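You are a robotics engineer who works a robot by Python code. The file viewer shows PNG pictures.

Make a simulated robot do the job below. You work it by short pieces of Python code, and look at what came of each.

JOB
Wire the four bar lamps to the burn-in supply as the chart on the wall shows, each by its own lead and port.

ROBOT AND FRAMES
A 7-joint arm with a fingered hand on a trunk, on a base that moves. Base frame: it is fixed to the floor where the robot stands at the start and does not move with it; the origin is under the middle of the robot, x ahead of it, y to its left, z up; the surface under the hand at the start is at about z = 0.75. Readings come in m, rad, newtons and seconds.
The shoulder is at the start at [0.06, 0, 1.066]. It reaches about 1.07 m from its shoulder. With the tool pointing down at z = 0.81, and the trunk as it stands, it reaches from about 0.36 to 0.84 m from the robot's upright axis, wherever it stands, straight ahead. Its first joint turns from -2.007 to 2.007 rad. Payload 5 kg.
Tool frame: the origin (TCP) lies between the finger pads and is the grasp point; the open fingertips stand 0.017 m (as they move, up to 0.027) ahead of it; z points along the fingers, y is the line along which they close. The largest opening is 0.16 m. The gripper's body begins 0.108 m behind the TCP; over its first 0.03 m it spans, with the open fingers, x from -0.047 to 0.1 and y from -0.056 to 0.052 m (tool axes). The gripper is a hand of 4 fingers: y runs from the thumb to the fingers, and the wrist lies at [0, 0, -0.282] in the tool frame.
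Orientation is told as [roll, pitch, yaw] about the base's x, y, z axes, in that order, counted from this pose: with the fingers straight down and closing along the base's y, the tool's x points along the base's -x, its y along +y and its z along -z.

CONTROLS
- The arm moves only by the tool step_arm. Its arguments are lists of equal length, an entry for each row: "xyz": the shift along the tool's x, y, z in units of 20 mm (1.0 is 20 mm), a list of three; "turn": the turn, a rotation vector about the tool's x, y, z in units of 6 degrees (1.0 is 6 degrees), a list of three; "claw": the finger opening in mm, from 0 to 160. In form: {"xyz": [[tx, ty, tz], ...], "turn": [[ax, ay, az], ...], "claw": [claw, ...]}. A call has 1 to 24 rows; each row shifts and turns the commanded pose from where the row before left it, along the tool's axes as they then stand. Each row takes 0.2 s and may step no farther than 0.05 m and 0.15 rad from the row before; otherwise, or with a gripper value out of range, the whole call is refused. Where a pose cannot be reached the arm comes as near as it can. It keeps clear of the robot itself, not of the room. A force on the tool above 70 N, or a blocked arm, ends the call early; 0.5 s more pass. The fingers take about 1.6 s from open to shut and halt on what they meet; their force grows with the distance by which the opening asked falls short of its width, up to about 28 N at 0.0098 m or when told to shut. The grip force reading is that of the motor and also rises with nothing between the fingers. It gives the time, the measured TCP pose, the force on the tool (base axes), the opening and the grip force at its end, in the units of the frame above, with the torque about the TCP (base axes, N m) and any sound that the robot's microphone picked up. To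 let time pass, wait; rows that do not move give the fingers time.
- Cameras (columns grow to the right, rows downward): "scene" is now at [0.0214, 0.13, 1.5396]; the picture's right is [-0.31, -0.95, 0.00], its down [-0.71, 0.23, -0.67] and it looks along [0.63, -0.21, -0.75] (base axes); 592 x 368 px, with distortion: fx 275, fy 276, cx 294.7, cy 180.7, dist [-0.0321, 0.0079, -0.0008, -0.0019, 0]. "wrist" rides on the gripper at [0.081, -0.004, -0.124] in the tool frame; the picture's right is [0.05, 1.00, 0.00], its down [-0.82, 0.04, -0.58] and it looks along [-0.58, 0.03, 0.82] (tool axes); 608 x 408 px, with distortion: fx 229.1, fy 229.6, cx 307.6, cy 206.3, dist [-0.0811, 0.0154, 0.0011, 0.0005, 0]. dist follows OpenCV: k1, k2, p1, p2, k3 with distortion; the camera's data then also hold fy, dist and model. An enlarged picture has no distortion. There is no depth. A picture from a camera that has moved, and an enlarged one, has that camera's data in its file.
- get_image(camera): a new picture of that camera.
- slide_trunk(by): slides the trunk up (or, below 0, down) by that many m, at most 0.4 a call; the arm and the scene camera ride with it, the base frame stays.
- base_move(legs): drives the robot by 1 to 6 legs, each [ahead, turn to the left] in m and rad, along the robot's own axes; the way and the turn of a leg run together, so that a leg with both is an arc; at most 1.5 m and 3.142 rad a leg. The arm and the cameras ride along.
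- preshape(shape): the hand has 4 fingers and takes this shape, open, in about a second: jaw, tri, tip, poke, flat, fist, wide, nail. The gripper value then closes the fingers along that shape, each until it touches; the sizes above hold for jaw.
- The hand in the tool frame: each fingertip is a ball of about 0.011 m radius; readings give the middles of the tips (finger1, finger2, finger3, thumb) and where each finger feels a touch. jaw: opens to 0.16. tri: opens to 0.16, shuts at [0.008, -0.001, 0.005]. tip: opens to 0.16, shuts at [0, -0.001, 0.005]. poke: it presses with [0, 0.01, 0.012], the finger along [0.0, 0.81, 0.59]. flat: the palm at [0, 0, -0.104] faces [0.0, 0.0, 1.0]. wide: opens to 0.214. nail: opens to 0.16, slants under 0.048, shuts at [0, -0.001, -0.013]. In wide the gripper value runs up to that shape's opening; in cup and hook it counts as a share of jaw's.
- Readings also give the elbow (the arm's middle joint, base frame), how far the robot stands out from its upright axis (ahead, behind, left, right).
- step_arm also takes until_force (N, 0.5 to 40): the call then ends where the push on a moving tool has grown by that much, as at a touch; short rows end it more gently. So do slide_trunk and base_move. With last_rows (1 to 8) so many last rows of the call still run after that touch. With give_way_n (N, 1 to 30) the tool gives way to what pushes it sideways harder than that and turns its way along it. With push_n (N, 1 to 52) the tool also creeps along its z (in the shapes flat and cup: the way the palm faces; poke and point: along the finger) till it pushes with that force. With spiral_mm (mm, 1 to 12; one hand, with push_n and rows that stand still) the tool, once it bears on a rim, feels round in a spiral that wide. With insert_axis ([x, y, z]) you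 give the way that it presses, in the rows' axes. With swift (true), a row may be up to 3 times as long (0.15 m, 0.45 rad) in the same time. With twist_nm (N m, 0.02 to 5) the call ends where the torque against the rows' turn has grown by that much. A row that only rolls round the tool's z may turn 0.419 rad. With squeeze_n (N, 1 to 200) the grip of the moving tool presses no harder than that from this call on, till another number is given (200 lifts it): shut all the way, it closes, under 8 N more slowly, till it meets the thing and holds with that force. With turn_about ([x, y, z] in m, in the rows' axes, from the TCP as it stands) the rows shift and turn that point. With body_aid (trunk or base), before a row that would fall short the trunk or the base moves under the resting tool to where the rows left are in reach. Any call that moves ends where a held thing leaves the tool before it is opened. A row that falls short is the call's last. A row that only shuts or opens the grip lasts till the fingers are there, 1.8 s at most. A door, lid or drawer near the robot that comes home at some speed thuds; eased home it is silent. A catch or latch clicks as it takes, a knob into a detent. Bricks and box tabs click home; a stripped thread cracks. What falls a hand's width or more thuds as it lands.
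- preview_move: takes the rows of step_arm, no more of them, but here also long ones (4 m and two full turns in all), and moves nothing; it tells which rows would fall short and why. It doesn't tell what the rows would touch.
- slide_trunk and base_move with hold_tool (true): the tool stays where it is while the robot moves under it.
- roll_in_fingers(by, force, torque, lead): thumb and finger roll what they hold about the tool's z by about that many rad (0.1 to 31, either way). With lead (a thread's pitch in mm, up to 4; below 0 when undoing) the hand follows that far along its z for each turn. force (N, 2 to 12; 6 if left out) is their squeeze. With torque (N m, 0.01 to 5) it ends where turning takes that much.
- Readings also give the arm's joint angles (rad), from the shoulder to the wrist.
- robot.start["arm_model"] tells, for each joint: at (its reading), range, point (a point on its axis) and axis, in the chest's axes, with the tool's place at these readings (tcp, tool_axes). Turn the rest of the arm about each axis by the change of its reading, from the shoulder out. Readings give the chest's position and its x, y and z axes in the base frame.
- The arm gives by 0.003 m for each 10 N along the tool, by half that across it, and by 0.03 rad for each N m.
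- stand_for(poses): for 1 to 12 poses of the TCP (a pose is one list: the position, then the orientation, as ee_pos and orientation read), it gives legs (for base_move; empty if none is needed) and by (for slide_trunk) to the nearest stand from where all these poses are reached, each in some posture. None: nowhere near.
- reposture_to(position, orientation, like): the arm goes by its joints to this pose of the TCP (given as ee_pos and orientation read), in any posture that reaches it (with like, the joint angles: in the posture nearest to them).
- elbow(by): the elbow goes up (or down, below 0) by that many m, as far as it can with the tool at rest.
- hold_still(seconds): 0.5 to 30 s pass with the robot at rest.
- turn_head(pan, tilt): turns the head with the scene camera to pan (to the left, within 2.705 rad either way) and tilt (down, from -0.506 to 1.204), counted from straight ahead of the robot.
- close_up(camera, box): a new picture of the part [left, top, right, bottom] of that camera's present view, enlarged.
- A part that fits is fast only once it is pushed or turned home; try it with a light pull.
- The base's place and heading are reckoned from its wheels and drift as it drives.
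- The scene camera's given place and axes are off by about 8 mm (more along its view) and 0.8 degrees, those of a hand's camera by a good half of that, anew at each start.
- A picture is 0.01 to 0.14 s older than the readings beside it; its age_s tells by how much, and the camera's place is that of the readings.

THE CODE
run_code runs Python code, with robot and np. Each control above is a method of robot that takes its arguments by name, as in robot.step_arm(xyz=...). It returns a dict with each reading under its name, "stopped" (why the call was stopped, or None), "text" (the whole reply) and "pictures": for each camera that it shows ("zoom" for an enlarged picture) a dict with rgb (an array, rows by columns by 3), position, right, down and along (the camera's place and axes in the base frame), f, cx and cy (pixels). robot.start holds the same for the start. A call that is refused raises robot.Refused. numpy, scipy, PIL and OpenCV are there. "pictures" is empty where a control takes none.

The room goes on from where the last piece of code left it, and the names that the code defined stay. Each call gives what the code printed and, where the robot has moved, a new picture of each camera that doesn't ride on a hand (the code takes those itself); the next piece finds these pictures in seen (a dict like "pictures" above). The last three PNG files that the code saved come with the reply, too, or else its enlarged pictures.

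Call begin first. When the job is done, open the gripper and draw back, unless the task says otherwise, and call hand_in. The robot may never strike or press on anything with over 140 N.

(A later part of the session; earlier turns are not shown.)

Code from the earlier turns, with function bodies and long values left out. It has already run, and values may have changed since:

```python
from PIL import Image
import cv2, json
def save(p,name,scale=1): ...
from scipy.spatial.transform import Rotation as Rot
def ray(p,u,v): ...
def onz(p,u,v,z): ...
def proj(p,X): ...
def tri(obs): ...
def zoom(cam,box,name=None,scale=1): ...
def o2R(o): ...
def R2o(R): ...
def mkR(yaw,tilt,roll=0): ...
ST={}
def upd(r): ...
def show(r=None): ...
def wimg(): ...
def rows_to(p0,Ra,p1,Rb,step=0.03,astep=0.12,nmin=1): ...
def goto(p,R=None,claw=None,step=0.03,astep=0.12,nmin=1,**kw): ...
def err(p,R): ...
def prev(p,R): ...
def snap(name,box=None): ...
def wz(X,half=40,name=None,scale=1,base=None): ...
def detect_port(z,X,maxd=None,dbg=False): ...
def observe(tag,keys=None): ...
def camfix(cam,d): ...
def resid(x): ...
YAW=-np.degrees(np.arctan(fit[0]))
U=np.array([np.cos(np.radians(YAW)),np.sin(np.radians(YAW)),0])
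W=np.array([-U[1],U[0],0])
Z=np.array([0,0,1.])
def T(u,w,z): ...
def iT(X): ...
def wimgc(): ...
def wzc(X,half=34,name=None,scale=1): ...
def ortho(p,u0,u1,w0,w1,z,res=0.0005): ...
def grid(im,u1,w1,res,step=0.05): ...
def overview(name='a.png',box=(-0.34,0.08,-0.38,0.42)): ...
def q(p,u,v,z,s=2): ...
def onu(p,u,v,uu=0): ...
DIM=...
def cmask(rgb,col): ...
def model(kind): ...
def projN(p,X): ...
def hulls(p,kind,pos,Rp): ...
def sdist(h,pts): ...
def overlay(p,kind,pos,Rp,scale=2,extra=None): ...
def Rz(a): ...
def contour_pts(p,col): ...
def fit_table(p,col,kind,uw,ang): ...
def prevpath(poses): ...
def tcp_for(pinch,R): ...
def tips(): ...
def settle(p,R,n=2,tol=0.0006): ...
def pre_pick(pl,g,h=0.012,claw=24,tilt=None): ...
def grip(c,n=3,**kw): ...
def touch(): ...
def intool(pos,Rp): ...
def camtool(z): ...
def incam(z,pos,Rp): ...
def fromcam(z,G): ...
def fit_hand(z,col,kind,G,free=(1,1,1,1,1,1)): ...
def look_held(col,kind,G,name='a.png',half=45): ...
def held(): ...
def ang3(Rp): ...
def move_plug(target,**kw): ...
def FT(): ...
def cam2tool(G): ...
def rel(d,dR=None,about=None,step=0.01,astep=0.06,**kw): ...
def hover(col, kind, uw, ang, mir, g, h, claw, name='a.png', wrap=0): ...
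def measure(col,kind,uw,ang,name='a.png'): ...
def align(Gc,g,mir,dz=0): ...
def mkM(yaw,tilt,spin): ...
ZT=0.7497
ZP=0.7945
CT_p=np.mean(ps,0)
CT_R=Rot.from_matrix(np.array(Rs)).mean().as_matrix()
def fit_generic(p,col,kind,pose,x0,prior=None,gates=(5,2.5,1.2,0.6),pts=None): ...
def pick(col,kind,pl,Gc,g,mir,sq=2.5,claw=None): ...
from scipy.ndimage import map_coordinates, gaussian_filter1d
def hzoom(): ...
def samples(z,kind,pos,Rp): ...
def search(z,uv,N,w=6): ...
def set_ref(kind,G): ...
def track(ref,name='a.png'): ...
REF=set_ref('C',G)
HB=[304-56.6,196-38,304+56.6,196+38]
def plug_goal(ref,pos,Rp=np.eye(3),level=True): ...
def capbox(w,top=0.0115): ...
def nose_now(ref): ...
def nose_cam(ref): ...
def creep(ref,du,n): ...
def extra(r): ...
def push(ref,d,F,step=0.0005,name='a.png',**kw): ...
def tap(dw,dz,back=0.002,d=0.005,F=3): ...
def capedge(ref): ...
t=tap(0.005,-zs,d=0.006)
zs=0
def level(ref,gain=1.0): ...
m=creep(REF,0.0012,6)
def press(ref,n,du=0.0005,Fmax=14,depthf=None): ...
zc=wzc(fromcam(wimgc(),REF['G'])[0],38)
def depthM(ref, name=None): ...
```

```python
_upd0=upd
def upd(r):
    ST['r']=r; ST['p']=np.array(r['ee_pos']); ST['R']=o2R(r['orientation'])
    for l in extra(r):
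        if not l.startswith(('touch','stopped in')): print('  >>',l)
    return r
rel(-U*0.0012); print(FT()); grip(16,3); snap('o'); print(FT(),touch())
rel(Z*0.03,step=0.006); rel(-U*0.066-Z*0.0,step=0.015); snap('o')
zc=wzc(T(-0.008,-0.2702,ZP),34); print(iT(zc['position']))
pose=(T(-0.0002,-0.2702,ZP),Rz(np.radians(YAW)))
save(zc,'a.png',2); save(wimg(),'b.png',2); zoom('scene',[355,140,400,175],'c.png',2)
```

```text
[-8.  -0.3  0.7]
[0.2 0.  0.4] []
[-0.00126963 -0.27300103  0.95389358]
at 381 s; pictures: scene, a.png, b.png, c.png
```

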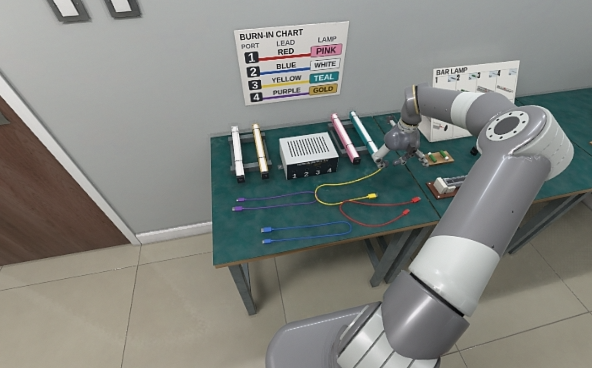

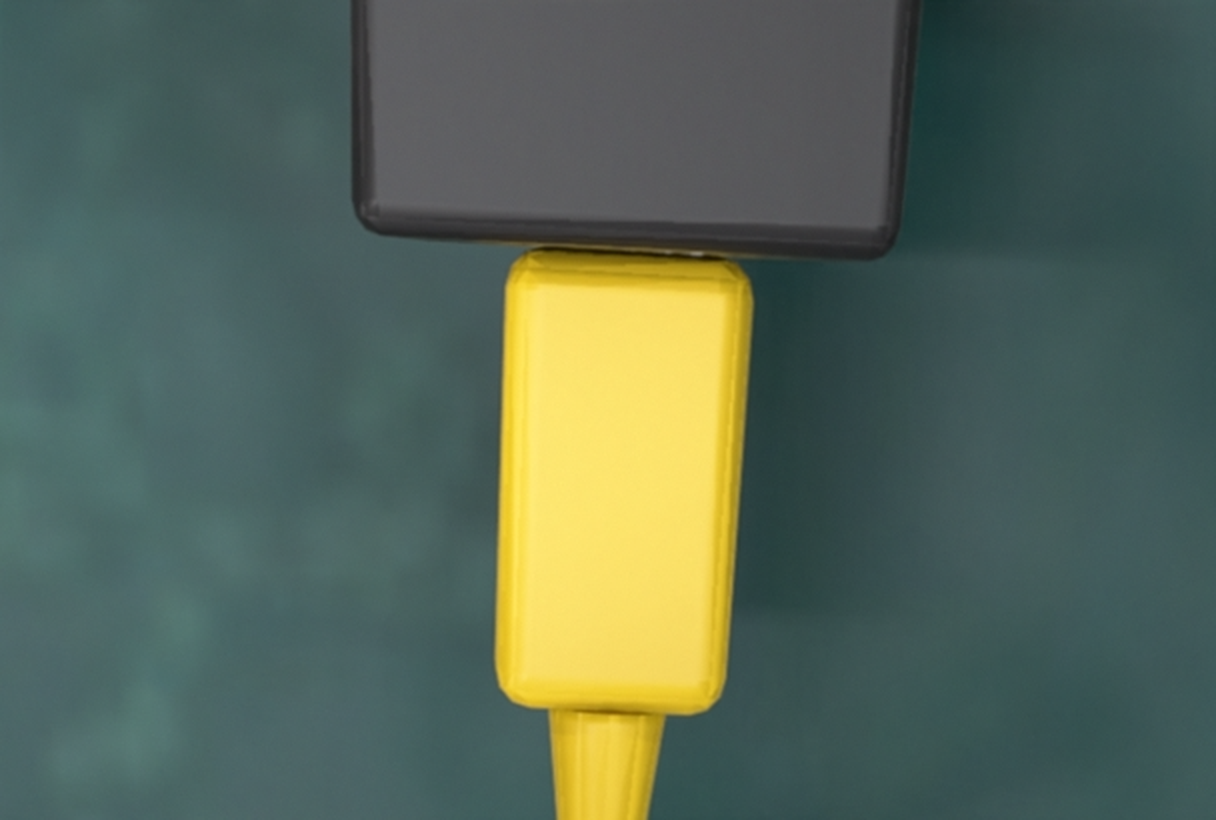

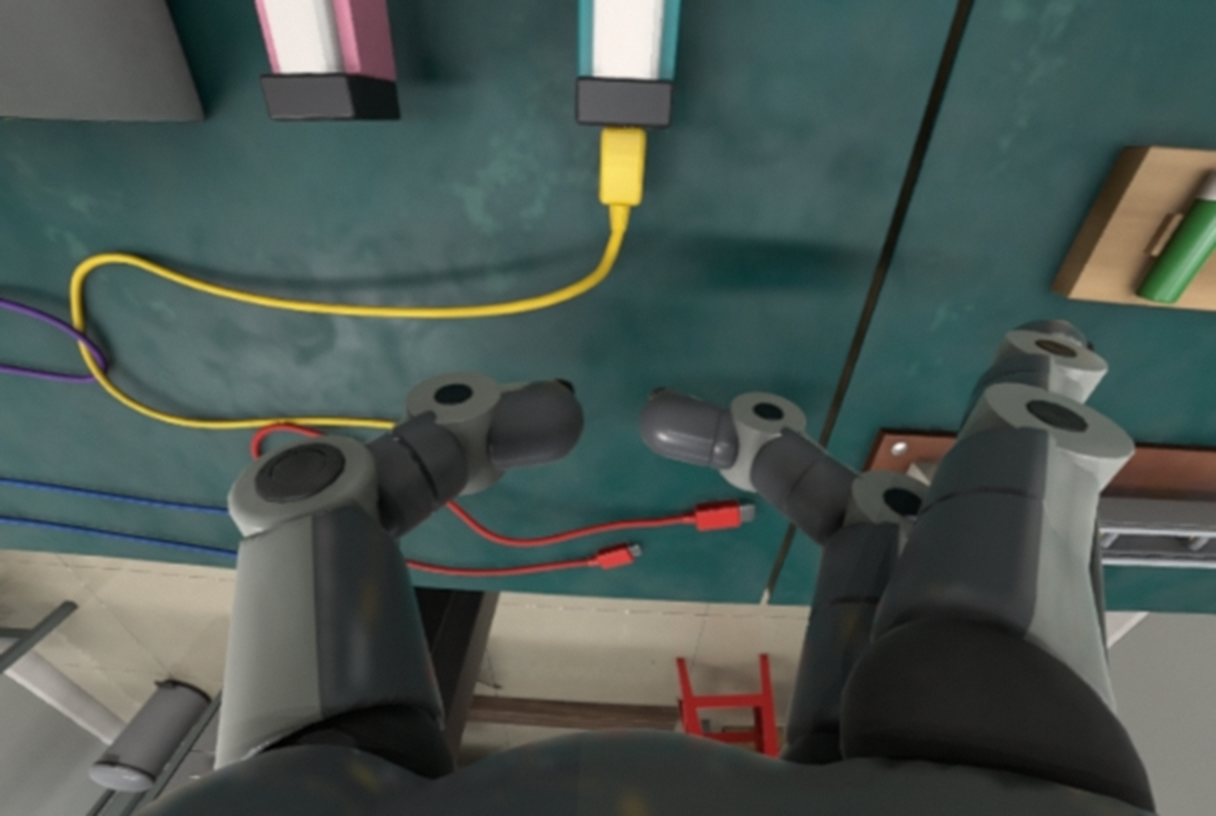

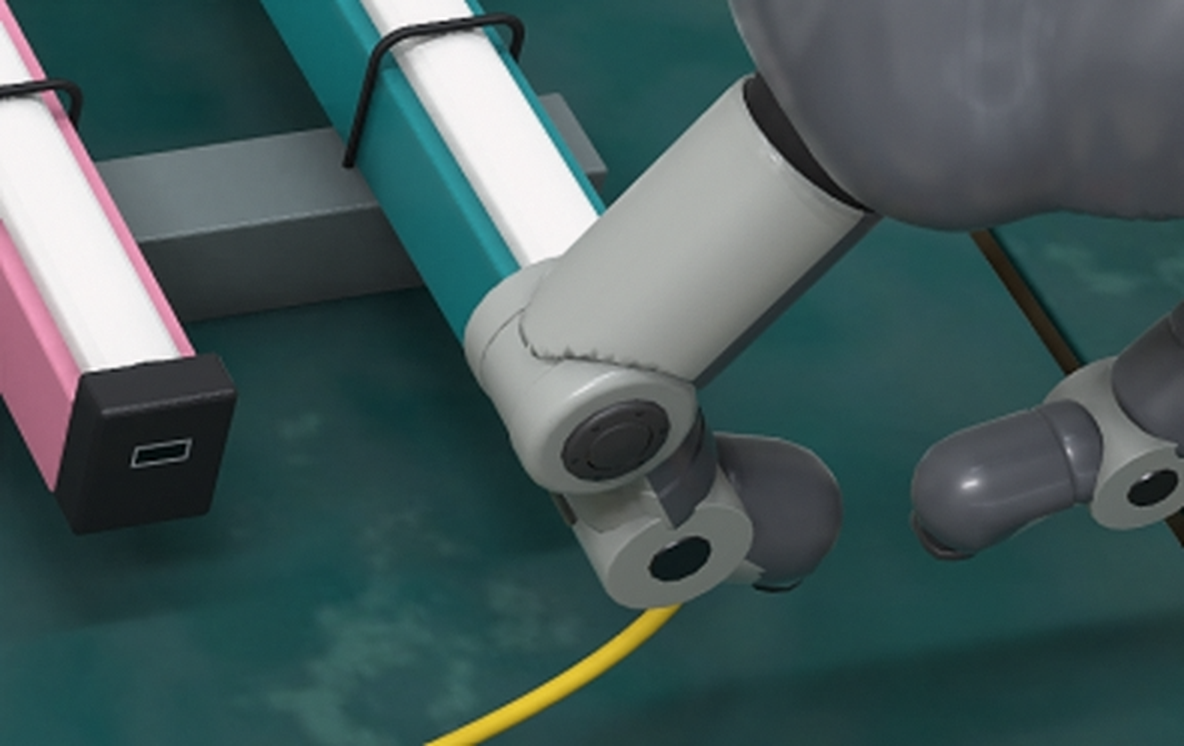

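```python
Wr=wimg()
def px2tool(u,v,x):
    c=dict(Wr); c['position']=CT_p; c['right'],c['down'],c['along']=CT_R.T
    o,d=ray(c,u/2-.25,v/2-.25); return (o+d*(x-o[0])/d[0]).round(4)
for n,u,v,x in [('f1 dist sq',966,323,.042),('f1 mid sq',1020,403,.043),('f1 dist open',1055,347,.042),('f1 mid open',1053,412,.043),('f1 dist open2',1083,357,.042),('f1 mid open2',1090,428,.043),('f2 dist',745,407,.012),('f2 mid',880,495,.013),('th dist',467,394,.015),('th mid',311,468,.017)]: print(n,px2tool(u,v,x))
path=[(T(-0.12,-0.23,0.87),mkR(YAW-225,0)),(T(-0.145,-0.19,0.85),mkR(YAW-268,0))]
print(prevpath(path))
for p,R in path: goto(p,R,claw=22)
snap('o'); save(wimg(),'b.png',2)
pl,Gc=measure('yellow','A',(-0.146,-0.206),-88); print(ST['r']['joint angles'])
```

```text
f1 dist sq [ 0.042   0.0868 -0.0217]
f1 mid sq [ 0.043   0.0707 -0.0605]
f1 dist open [ 0.042   0.1029 -0.0325]
f1 mid open [ 0.043   0.0754 -0.0629]
f1 dist open2 [ 0.042   0.1064 -0.0369]
f1 mid open2 [ 0.043   0.0788 -0.0673]
f2 dist [ 0.012   0.0367 -0.0191]
f2 mid [ 0.013   0.0595 -0.0534]
th dist [ 0.015  -0.0389 -0.0234]
th mid [ 0.017  -0.0625 -0.0564]
[2, 4]every row is in reach
fingertips at the last pose, as now bent (base frame): [[0.5, -0.347, 0.863], [0.606, -0.324, 0.862], [0.502, -0.287, 0.865], [0.646, -0.327, 0.864]]
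yellow A front at [-0.1466 -0.2015  0.7537] ang -91.6 n 324 rms 0.16
[0.956, 0.693, 0.654, 1.703, -0.805, 1.075, 2.716]
at 385 s; pictures: scene, b.png, a.png
```

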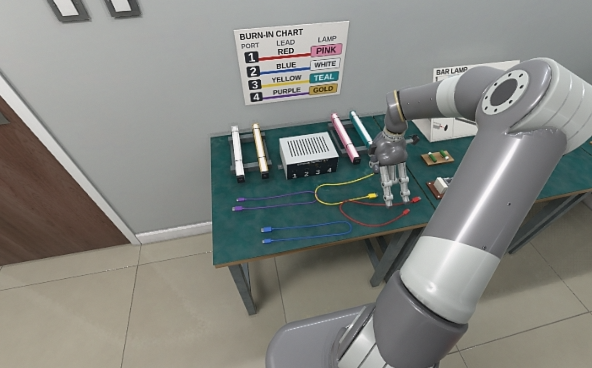

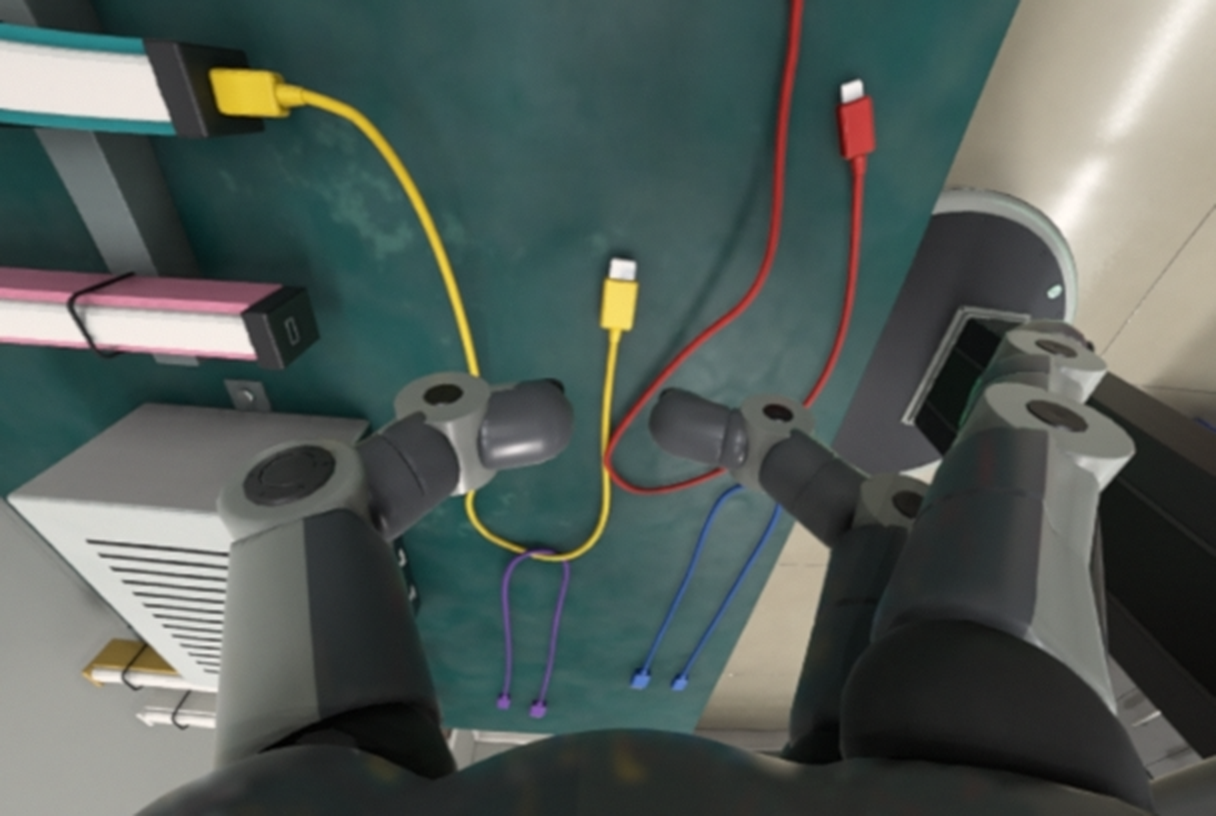

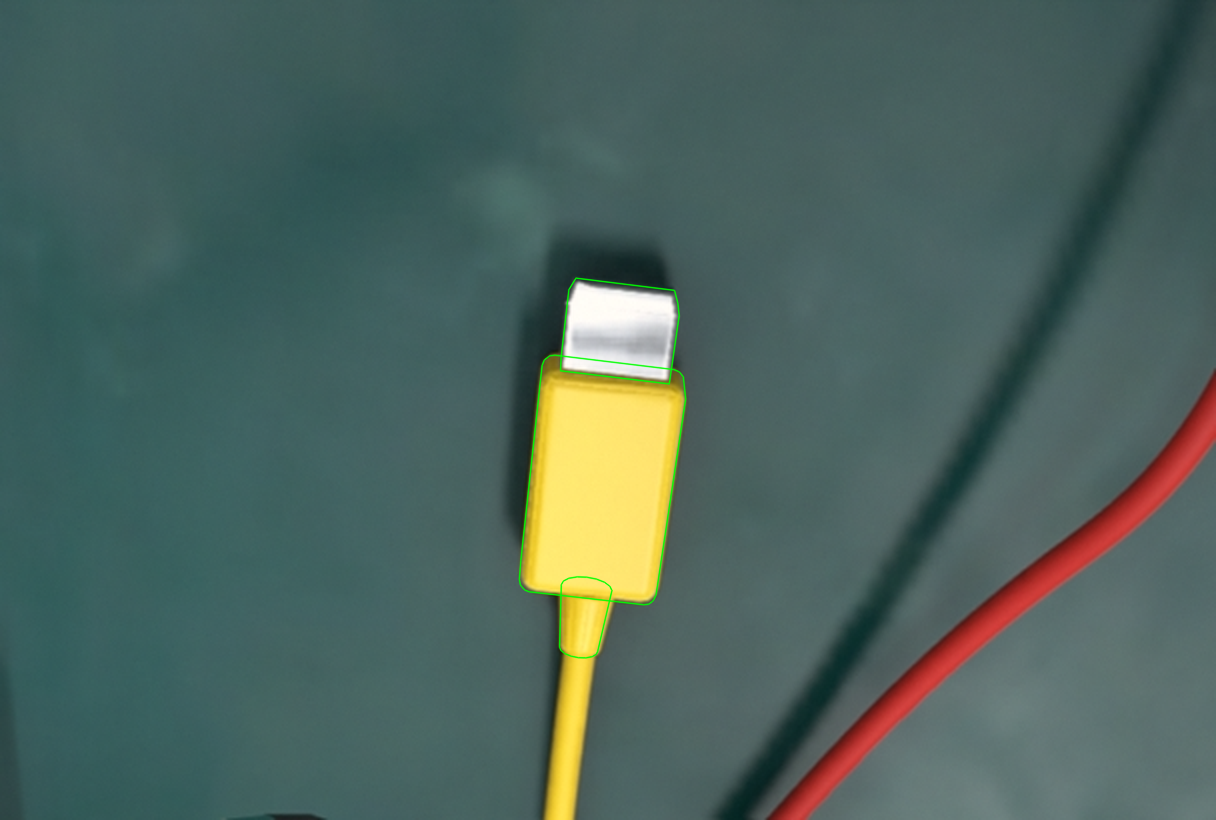

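```python
def full_pick(col,kind,pl,g,mir,claw,sq=2.5):
    global HB
    HB=[304-56.6,(192 if mir else 212)-38,304+56.6,(192 if mir else 212)+38]
    a=Rz(np.radians(YAW+pl[2])); c=pl[0]-a[:,0]*g; c[2]=ZT+0.022
    R=mkR(YAW+pl[2]+(180 if mir else 0),0); goto(c-R@np.array([0,-0.0012,0]),R,claw=claw,step=0.01,until_force=5); snap('o')
    pl,Gc=measure(col,kind,iT(pl[0]),pl[2],None); align(Gc,g,mir,-0.009); snap('o')
    pl,Gc=measure(col,kind,iT(pl[0]),pl[2],None)
    G=pick(col,kind,pl,Gc,g,mir,sq); return set_ref(kind,G)
REF=full_pick('yellow','A',pl,0.021,True,20)
rel(Z*0.024,step=0.008); snap('o'); show(); print(touch()); track(REF,'b.png')
zoom('scene',[270,130,450,250],'c.png',2)
```

```text
yellow A front at [-0.1456 -0.2004  0.7537] ang -91.1 n 464 rms 0.12
align mm [-1.1 -3.8 18.4] dyaw 0.8
yellow A front at [-0.146  -0.202   0.7537] ang -90.9 n 483 rms 0.13
align mm [ 0.8 -2.   8.5] dyaw 0.4
STOP stopped in row 17: the force on the tool changed by as much as was asked; the commanded pose now lies on the row's line, as far along as the tool got
t 395.0 p [0.6254, -0.315, 0.7497] o [ 0.2  0.  83.3] F [-1.0, 0.4, 0.0] T [0.0, 0.0, 0.0] w 0.0207 gf 0.0 stop stopped in row 17: the force on the tool changed by as much as was asked; the commanded pose now lies on the row's line, as far along as the tool got
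['touch: [-, -, -, [0.0, -0.0228, -0.0004]]']
t 397.1 p [0.6235, -0.3149, 0.7498] o [ 0.7 -0.1 83.3] F [-4.4, 0.4, 3.8] T [0.07, 0.46, 0.05] w 0.0112 gf 3.1 stop None
[[0.0298, 0.1157, -0.0074], [0.0003, 0.0165, -0.0113], [-0.0299, 0.1188, -0.0098], [-0.0001, -0.0188, -0.013]] ['touch: [[0.0296, 0.116, 0.0012], [0.0001, 0.0075, -0.0097], -, [0.0, -0.0087, -0.0103]]']
yellow A front at [-0.1455 -0.2005  0.7537] ang -91.0 n 473 rms 0.17
in tool [20.4 -0.9 -4.4]
t 398.7 p [0.6226, -0.3162, 0.773] o [ 0.4 -0.1 83.3] F [0.4, 0.2, -0.5] T [-0.01, 0.0, 0.01] w 0.0112 gf 2.9 stop None
['touch: [-, [-0.0003, 0.0068, -0.0106], -, [-0.0004, -0.0091, -0.01]]']
slip [-0.14 -0.02 -0.37 -0.49 -0.94  0.07] n 245 mad px 0.04 | plug [-0.1446 -0.2014  0.7781] [ -0.1  -1.  -90.9]
at 399 s; pictures: scene, a.png, b.png, c.png
```

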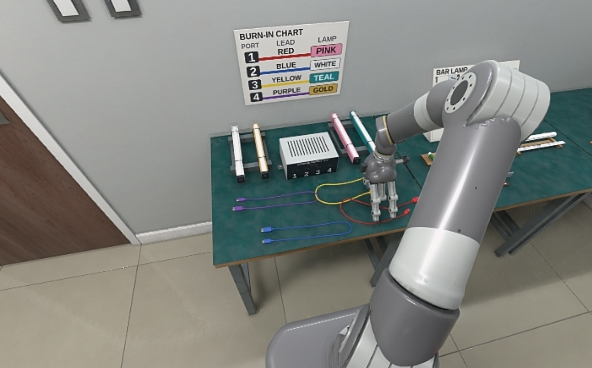

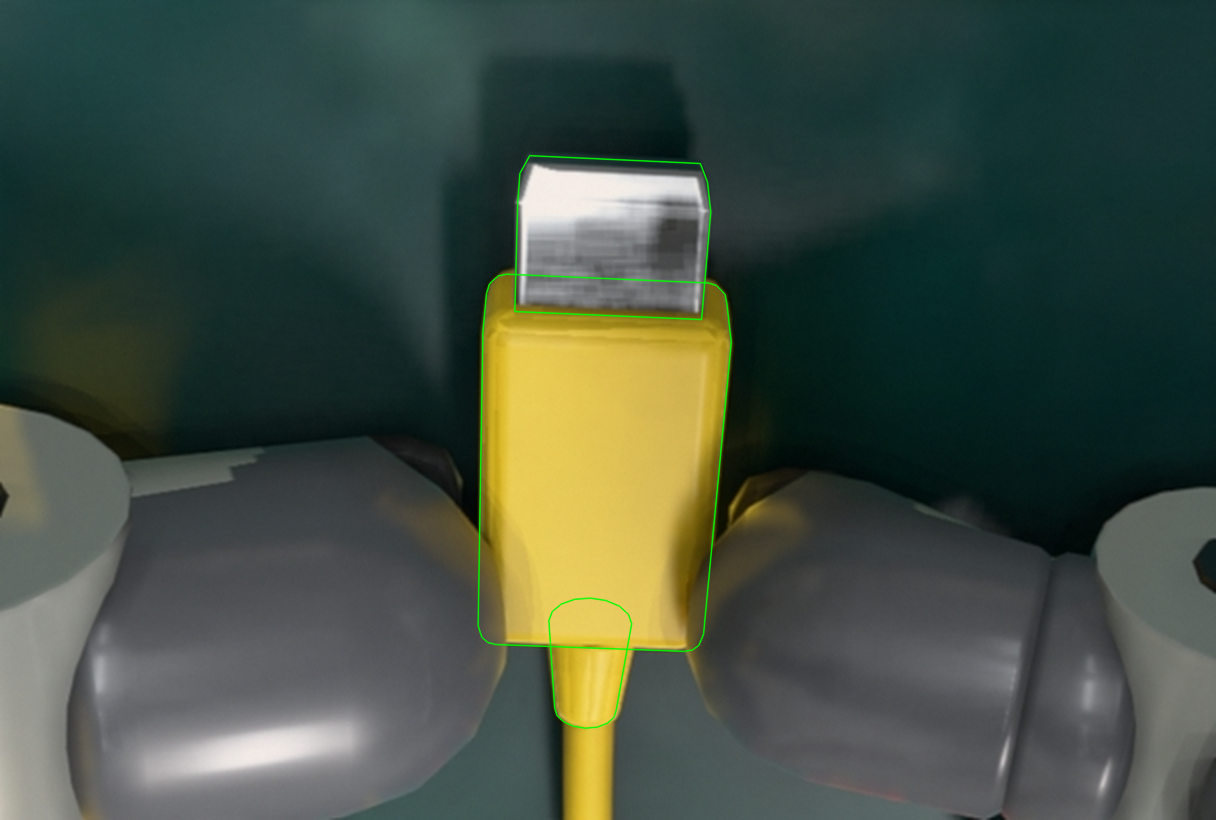

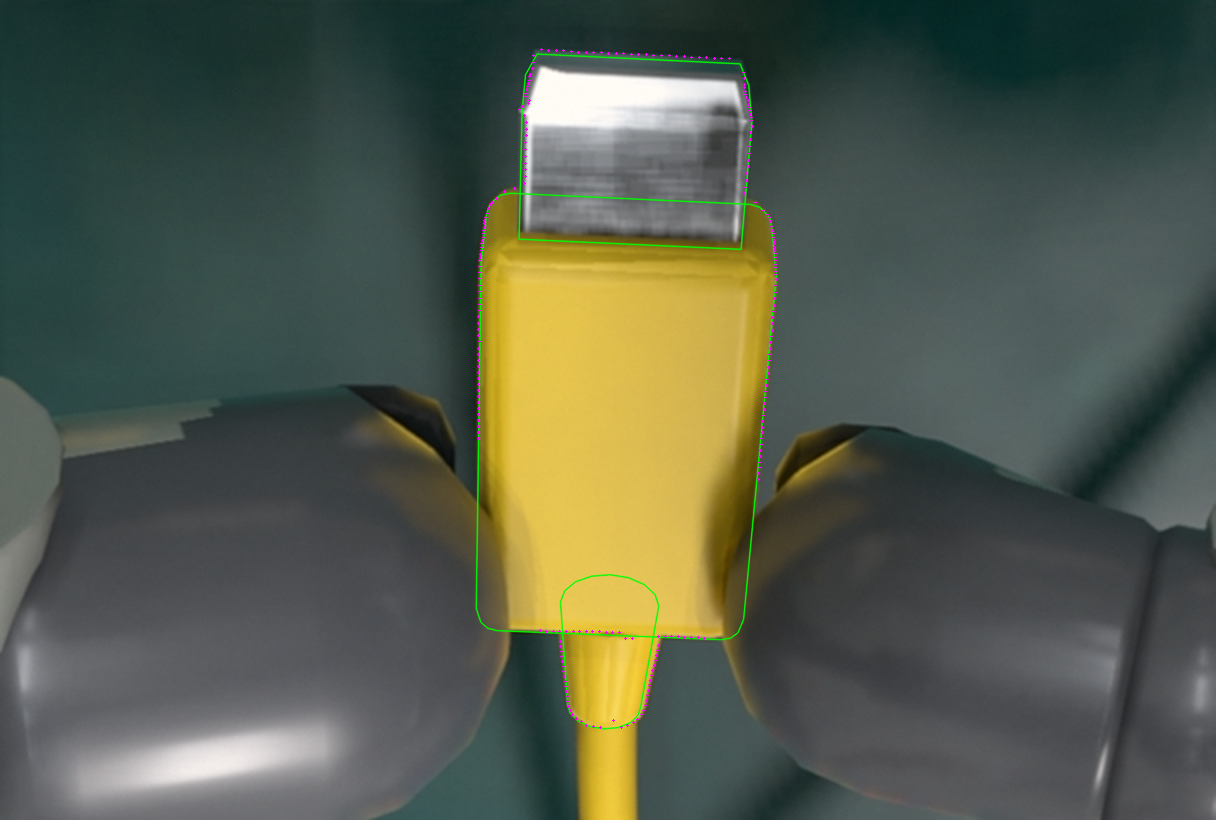

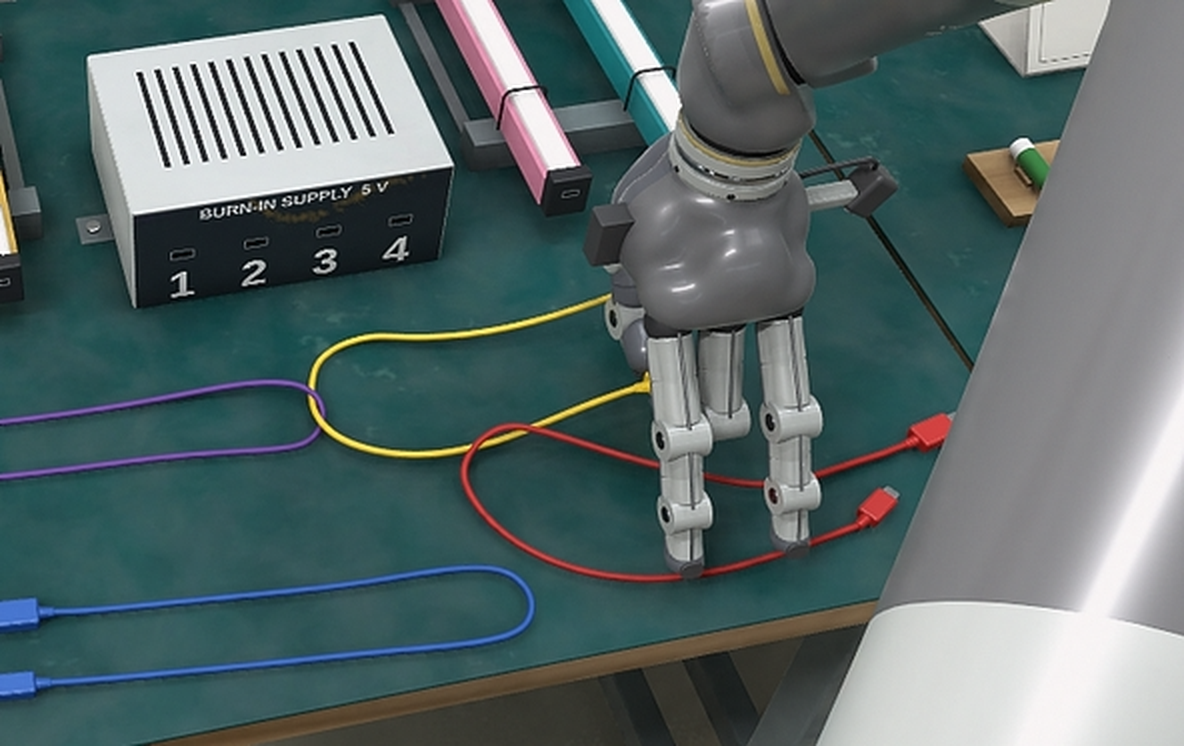

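```python
rel(Z*0.015)
for sq,nm in((10,None),(28,'a.png'),(2.5,'b.png')):
    grip(0,5,squeeze_n=sq); snap('o'); print(sq,ST['r']['grip_width'],ST['r']['gripper_force'],touch(),ST['r']['fingertips'][0]); track(REF,nm)
```

```text
10 0.0094 10.3 ['touch: [-, [-0.0002, 0.0066, -0.0092], -, [-0.0007, -0.0084, -0.0085]]'] [0.0302, 0.0952, 0.0038]
slip [-1.22 -0.09 -1.73 -2.67 -4.1   0.32] n 241 mad px 0.54 | plug [-0.1462 -0.2005  0.7933] [ -2.3  -4.2 -90.6]
28 0.0075 28.0 ['touch: [-, [-0.0002, 0.0087, -0.0068], -, [0.0003, -0.0088, -0.0085]]'] [0.0302, 0.0952, 0.0038]
slip [-1.1  -0.52 -1.66 -1.19 -4.42  0.2 ] n 240 mad px 0.53 | plug [-0.1467 -0.2006  0.7934] [ -0.8  -4.5 -90.8]
2.5 0.0084 2.9 ['touch: [-, [0.0015, 0.0063, -0.0057], -, [0.0008, -0.0098, -0.003]]'] [0.0303, 0.1106, -0.0041]
slip [ 1.35  0.44  0.06 -4.3  -6.67  0.25] n 231 mad px 0.31 | plug [-0.1457 -0.203   0.796 ] [ -4.   -6.8 -90.6]
at 405 s; pictures: scene, a.png, b.png
```

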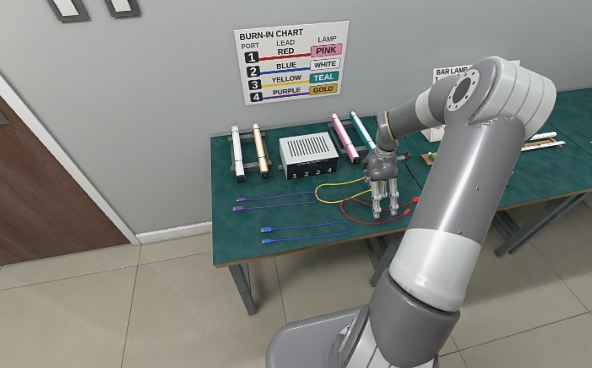

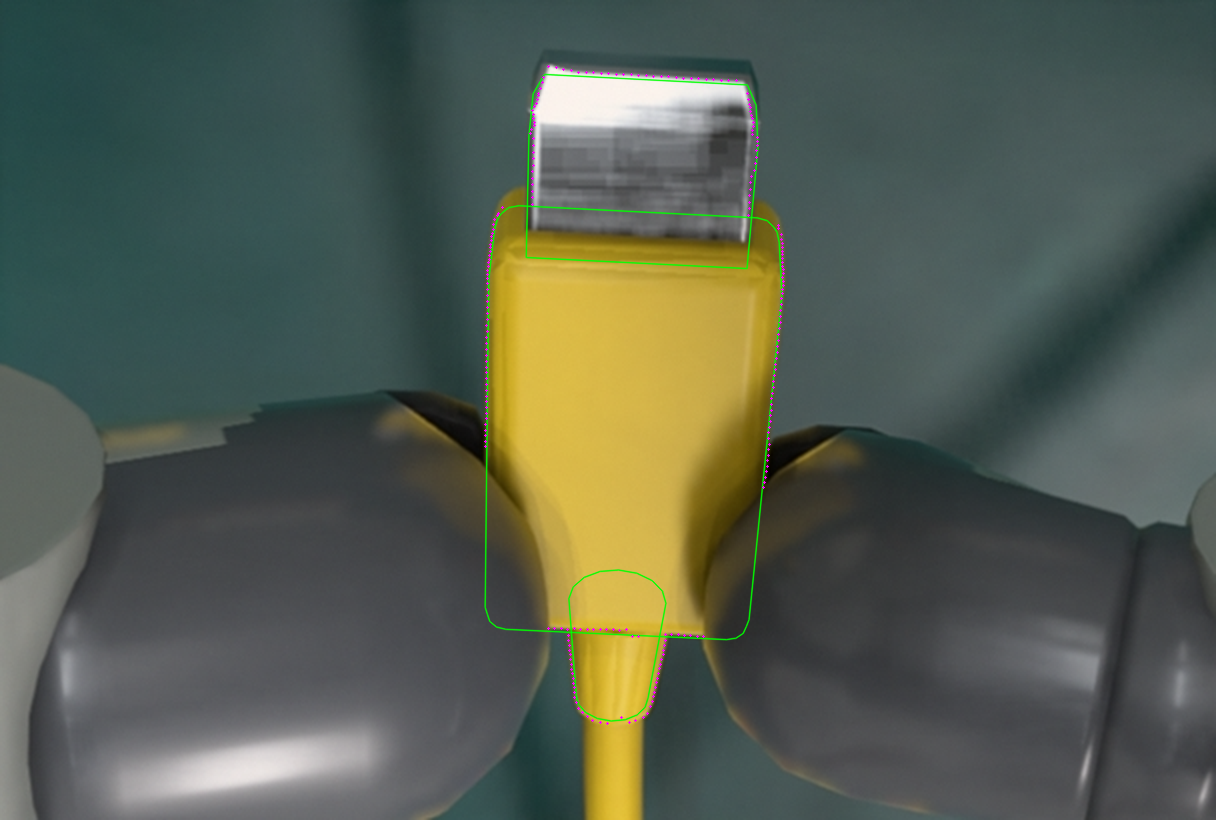

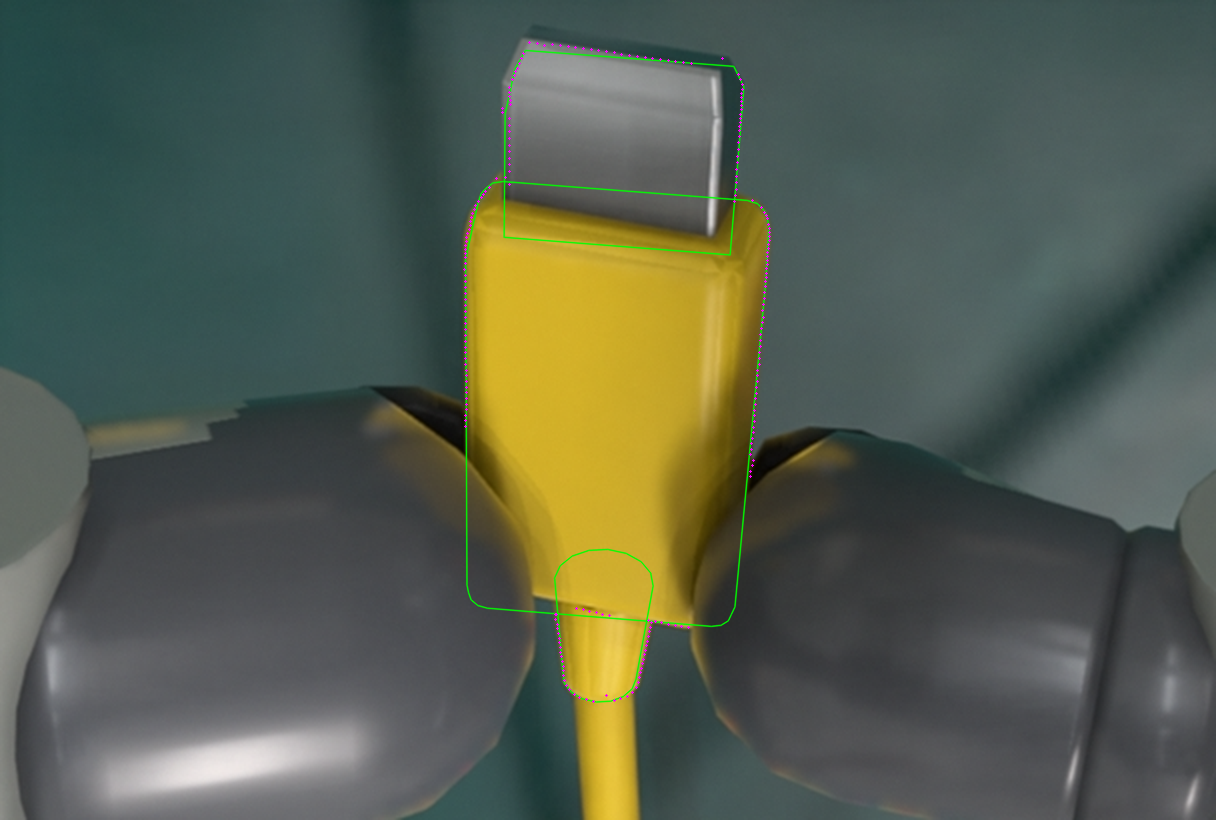

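```python
r=rel(-Z*0.045,step=0.002,until_force=2); show(); grip(20,3); rel(Z*0.012); snap('o')
pl,Gc=measure('yellow','A',(-0.146,-0.202),-91,'a.png')
def pick(col,kind,pl,Gc,g,mir,sq=2.5,claw=None,up=0.0025):
    align(Gc,g,mir); 
    if claw: grip(claw,2)
    r=rel(-Z*(ST['p'][2]-ZT+0.003),step=0.001,until_force=2.5); show(); tc=touch(); print(tc)
    if ST['p'][2]<ZT+0.002: rel(Z*(up+0.003)); rel(-Z*0.003)
    r=grip(0,6,squeeze_n=sq); show(); print(r['fingertips'],touch())
    pl,Gc=measure(col,kind,iT(pl[0]),pl[2],'a.png'); print('in tool',(cam2tool(Gc)[0]*1000).round(1))
    return Gc
zoom('scene',[270,130,450,250],'c.png',2)
```

```text
STOP stopped in row 17: the force on the tool changed by as much as was asked; the commanded pose now lies on the row's line, as far along as the tool got
t 408.7 p [0.6253, -0.3153, 0.757] o [ 0.6 -0.1 83.3] F [0.2, -0.1, 0.8] T [-0.01, 0.15, 0.02] w 0.0084 gf 2.5 stop stopped in row 17: the force on the tool changed by as much as was asked; the commanded pose now lies on the row's line, as far along as the tool got
yellow A front at [-0.1442 -0.2015  0.7537] ang -84.2 n 469 rms 0.12
at 411 s; pictures: scene, a.png, c.png
```

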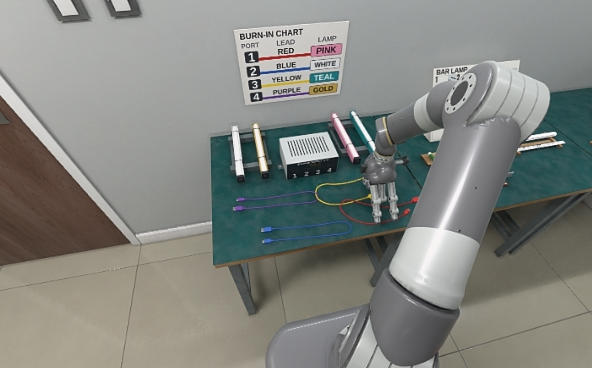

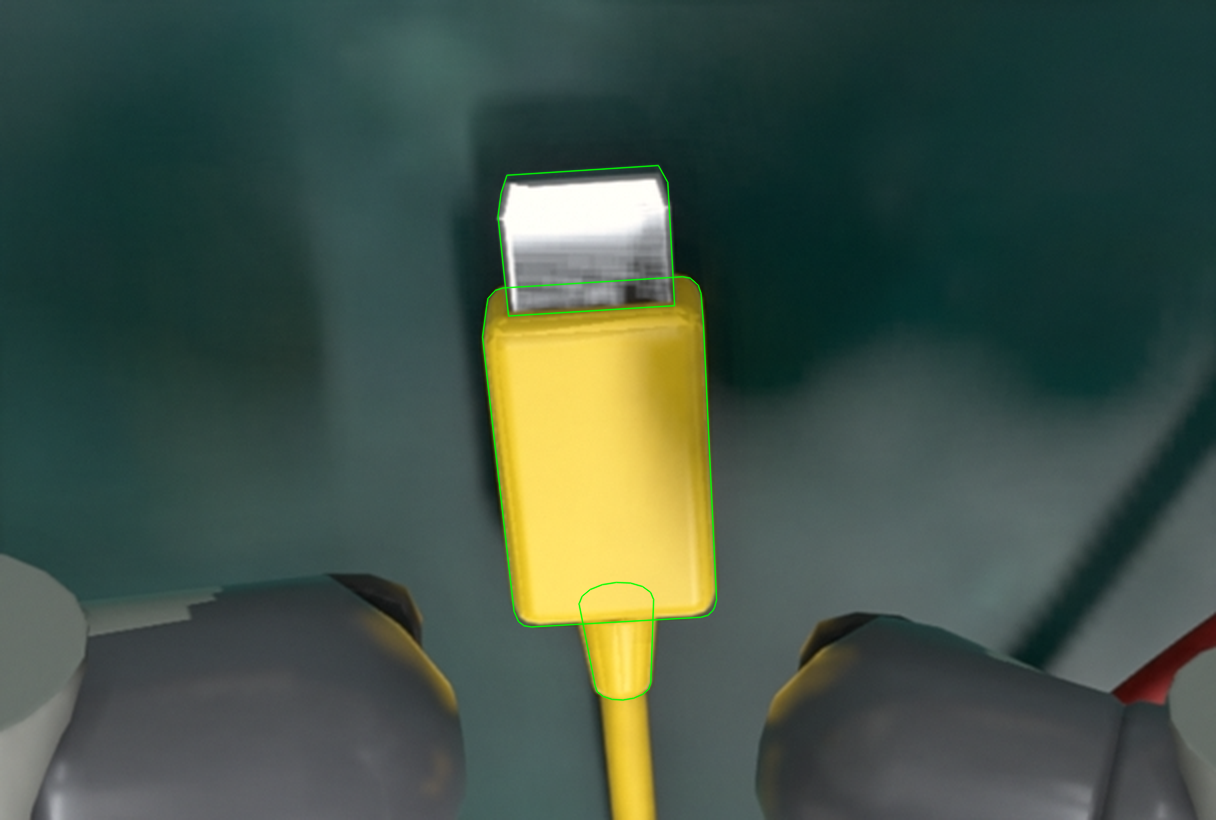

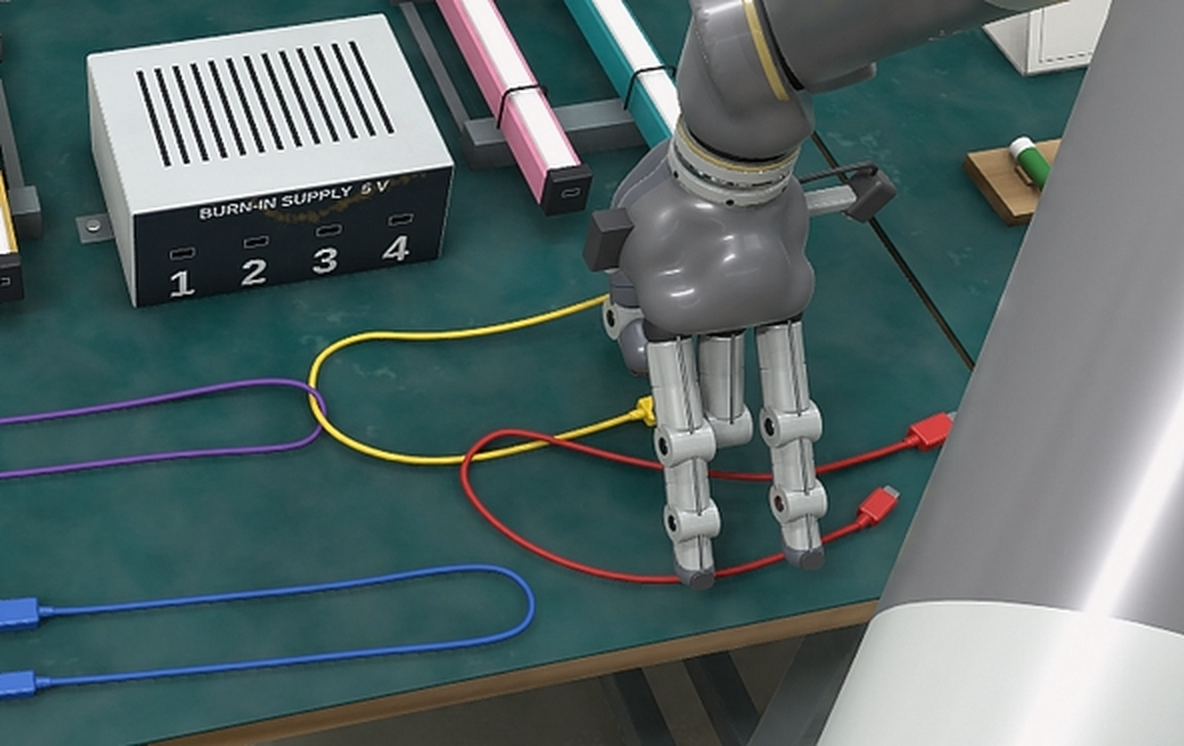

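```python
_samples0=samples
def samples(z,kind,pos,Rp):
    X,N,ids=_samples0(z,kind,pos,Rp); k=ids!=2; X,N,ids=X[k],N[k],ids[k]; d=DIM[kind]
    if (z['position']-pos)@Rp[:,0]>0:
        ys=np.arange(-d['nw']/2+0.0008,d['nw']/2-0.0007,0.0004); Xn=np.c_[0*ys,ys,0*ys+d['nh']/2]; uv=projN(z,Xn@Rp.T+pos); e=uv[-1]-uv[0]; n=np.array([e[1],-e[0]])/np.linalg.norm(e)
        X=np.r_[X,Xn]; N=np.r_[N,np.tile(n,(len(ys),1))]; ids=np.r_[ids,[3]*len(ys)]
    return X,N,ids
def search(z,uv,N,w=6):
    lab=cv2.cvtColor(z['rgb'],cv2.COLOR_RGB2LAB).astype(np.float32); t=np.arange(-w,w+.01,.25)
    pp=uv[:,None]+N[:,None]*t[None,:,None]
    pr=np.stack([map_coordinates(lab[...,c],[pp[...,1],pp[...,0]],order=1,mode='nearest') for c in range(3)],-1)
    g=np.linalg.norm(gaussian_filter1d(pr,3,axis=1,order=1)*4*[0.45,2,2],axis=2)
    i=(g*np.exp(-(t/w)**2*0.7)).argmax(1); return t[i],g[np.arange(len(i)),i]
G=pick('yellow','A',pl,Gc,0.021,True,sq=2.5); REF=set_ref('A',G)
rel(Z*0.016,step=0.008); snap('o'); show(); print(touch()); track(REF,None)
grip(0,4,squeeze_n=5); grip(0,4,squeeze_n=8); snap('o'); print(ST['r']['grip_width'],touch()); track(REF,'b.png')
```

```text
align mm [ 0.7 -0.5 15.7] dyaw 6.6
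STOP stopped in row 23: the force on the tool changed by as much as was asked; the commanded pose now lies on the row's line, as far along as the tool got
t 417.6 p [0.6248, -0.3154, 0.7485] o [ 0.5 -0.1 89.9] F [0.1, -1.6, 0.4] T [0.0, -0.03, -0.03] w 0.0189 gf 0.1 stop stopped in row 23: the force on the tool changed by as much as was asked; the commanded pose now lies on the row's line, as far along as the tool got
['touch: [-, -, -, [0.0006, -0.0214, -0.0017]]']
t 420.6 p [0.6239, -0.3153, 0.7501] o [ 0.6  0.  89.9] F [-0.2, -0.3, 3.4] T [0.01, 0.19, -0.01] w 0.0109 gf 2.1 stop None
[[0.0297, 0.1179, -0.0091], [0.0004, 0.0155, -0.012], [-0.03, 0.1151, -0.0081], [-0.0003, -0.0189, -0.0135]] ['touch: [-, [0.0003, 0.007, -0.0076], [-0.0303, 0.1162, 0.0024], [0.0001, -0.0097, -0.0072]]']
yellow A front at [-0.144  -0.2006  0.7537] ang -84.3 n 487 rms 0.18
in tool [20.6 -0.9 -2.4]
t 422.0 p [0.6227, -0.3155, 0.7648] o [ 0.3  0.  90. ] F [-0.2, 0.8, -0.3] T [-0.02, 0.0, -0.01] w 0.0095 gf 2.3 stop None
['touch: [-, [0.0017, 0.0056, -0.0047], -, [0.0009, -0.01, -0.0029]]']
slip [ 1.87  0.45  1.06 -7.67 -1.23 -0.21] n 189 mad px 0.33 | plug [-0.1425 -0.2041  0.7697] [ -7.3  -1.4 -84.4]
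0.008 ['touch: [-, [0.0014, 0.0072, -0.002], -, [0.0009, -0.0101, -0.0019]]']
slip [ 2.07  0.33  0.82 -8.97 -1.5  -0.35] n 188 mad px 0.49 | plug [-0.1426 -0.2043  0.7696] [ -8.6  -1.7 -84.5]
at 424 s; pictures: scene, a.png, b.png
```

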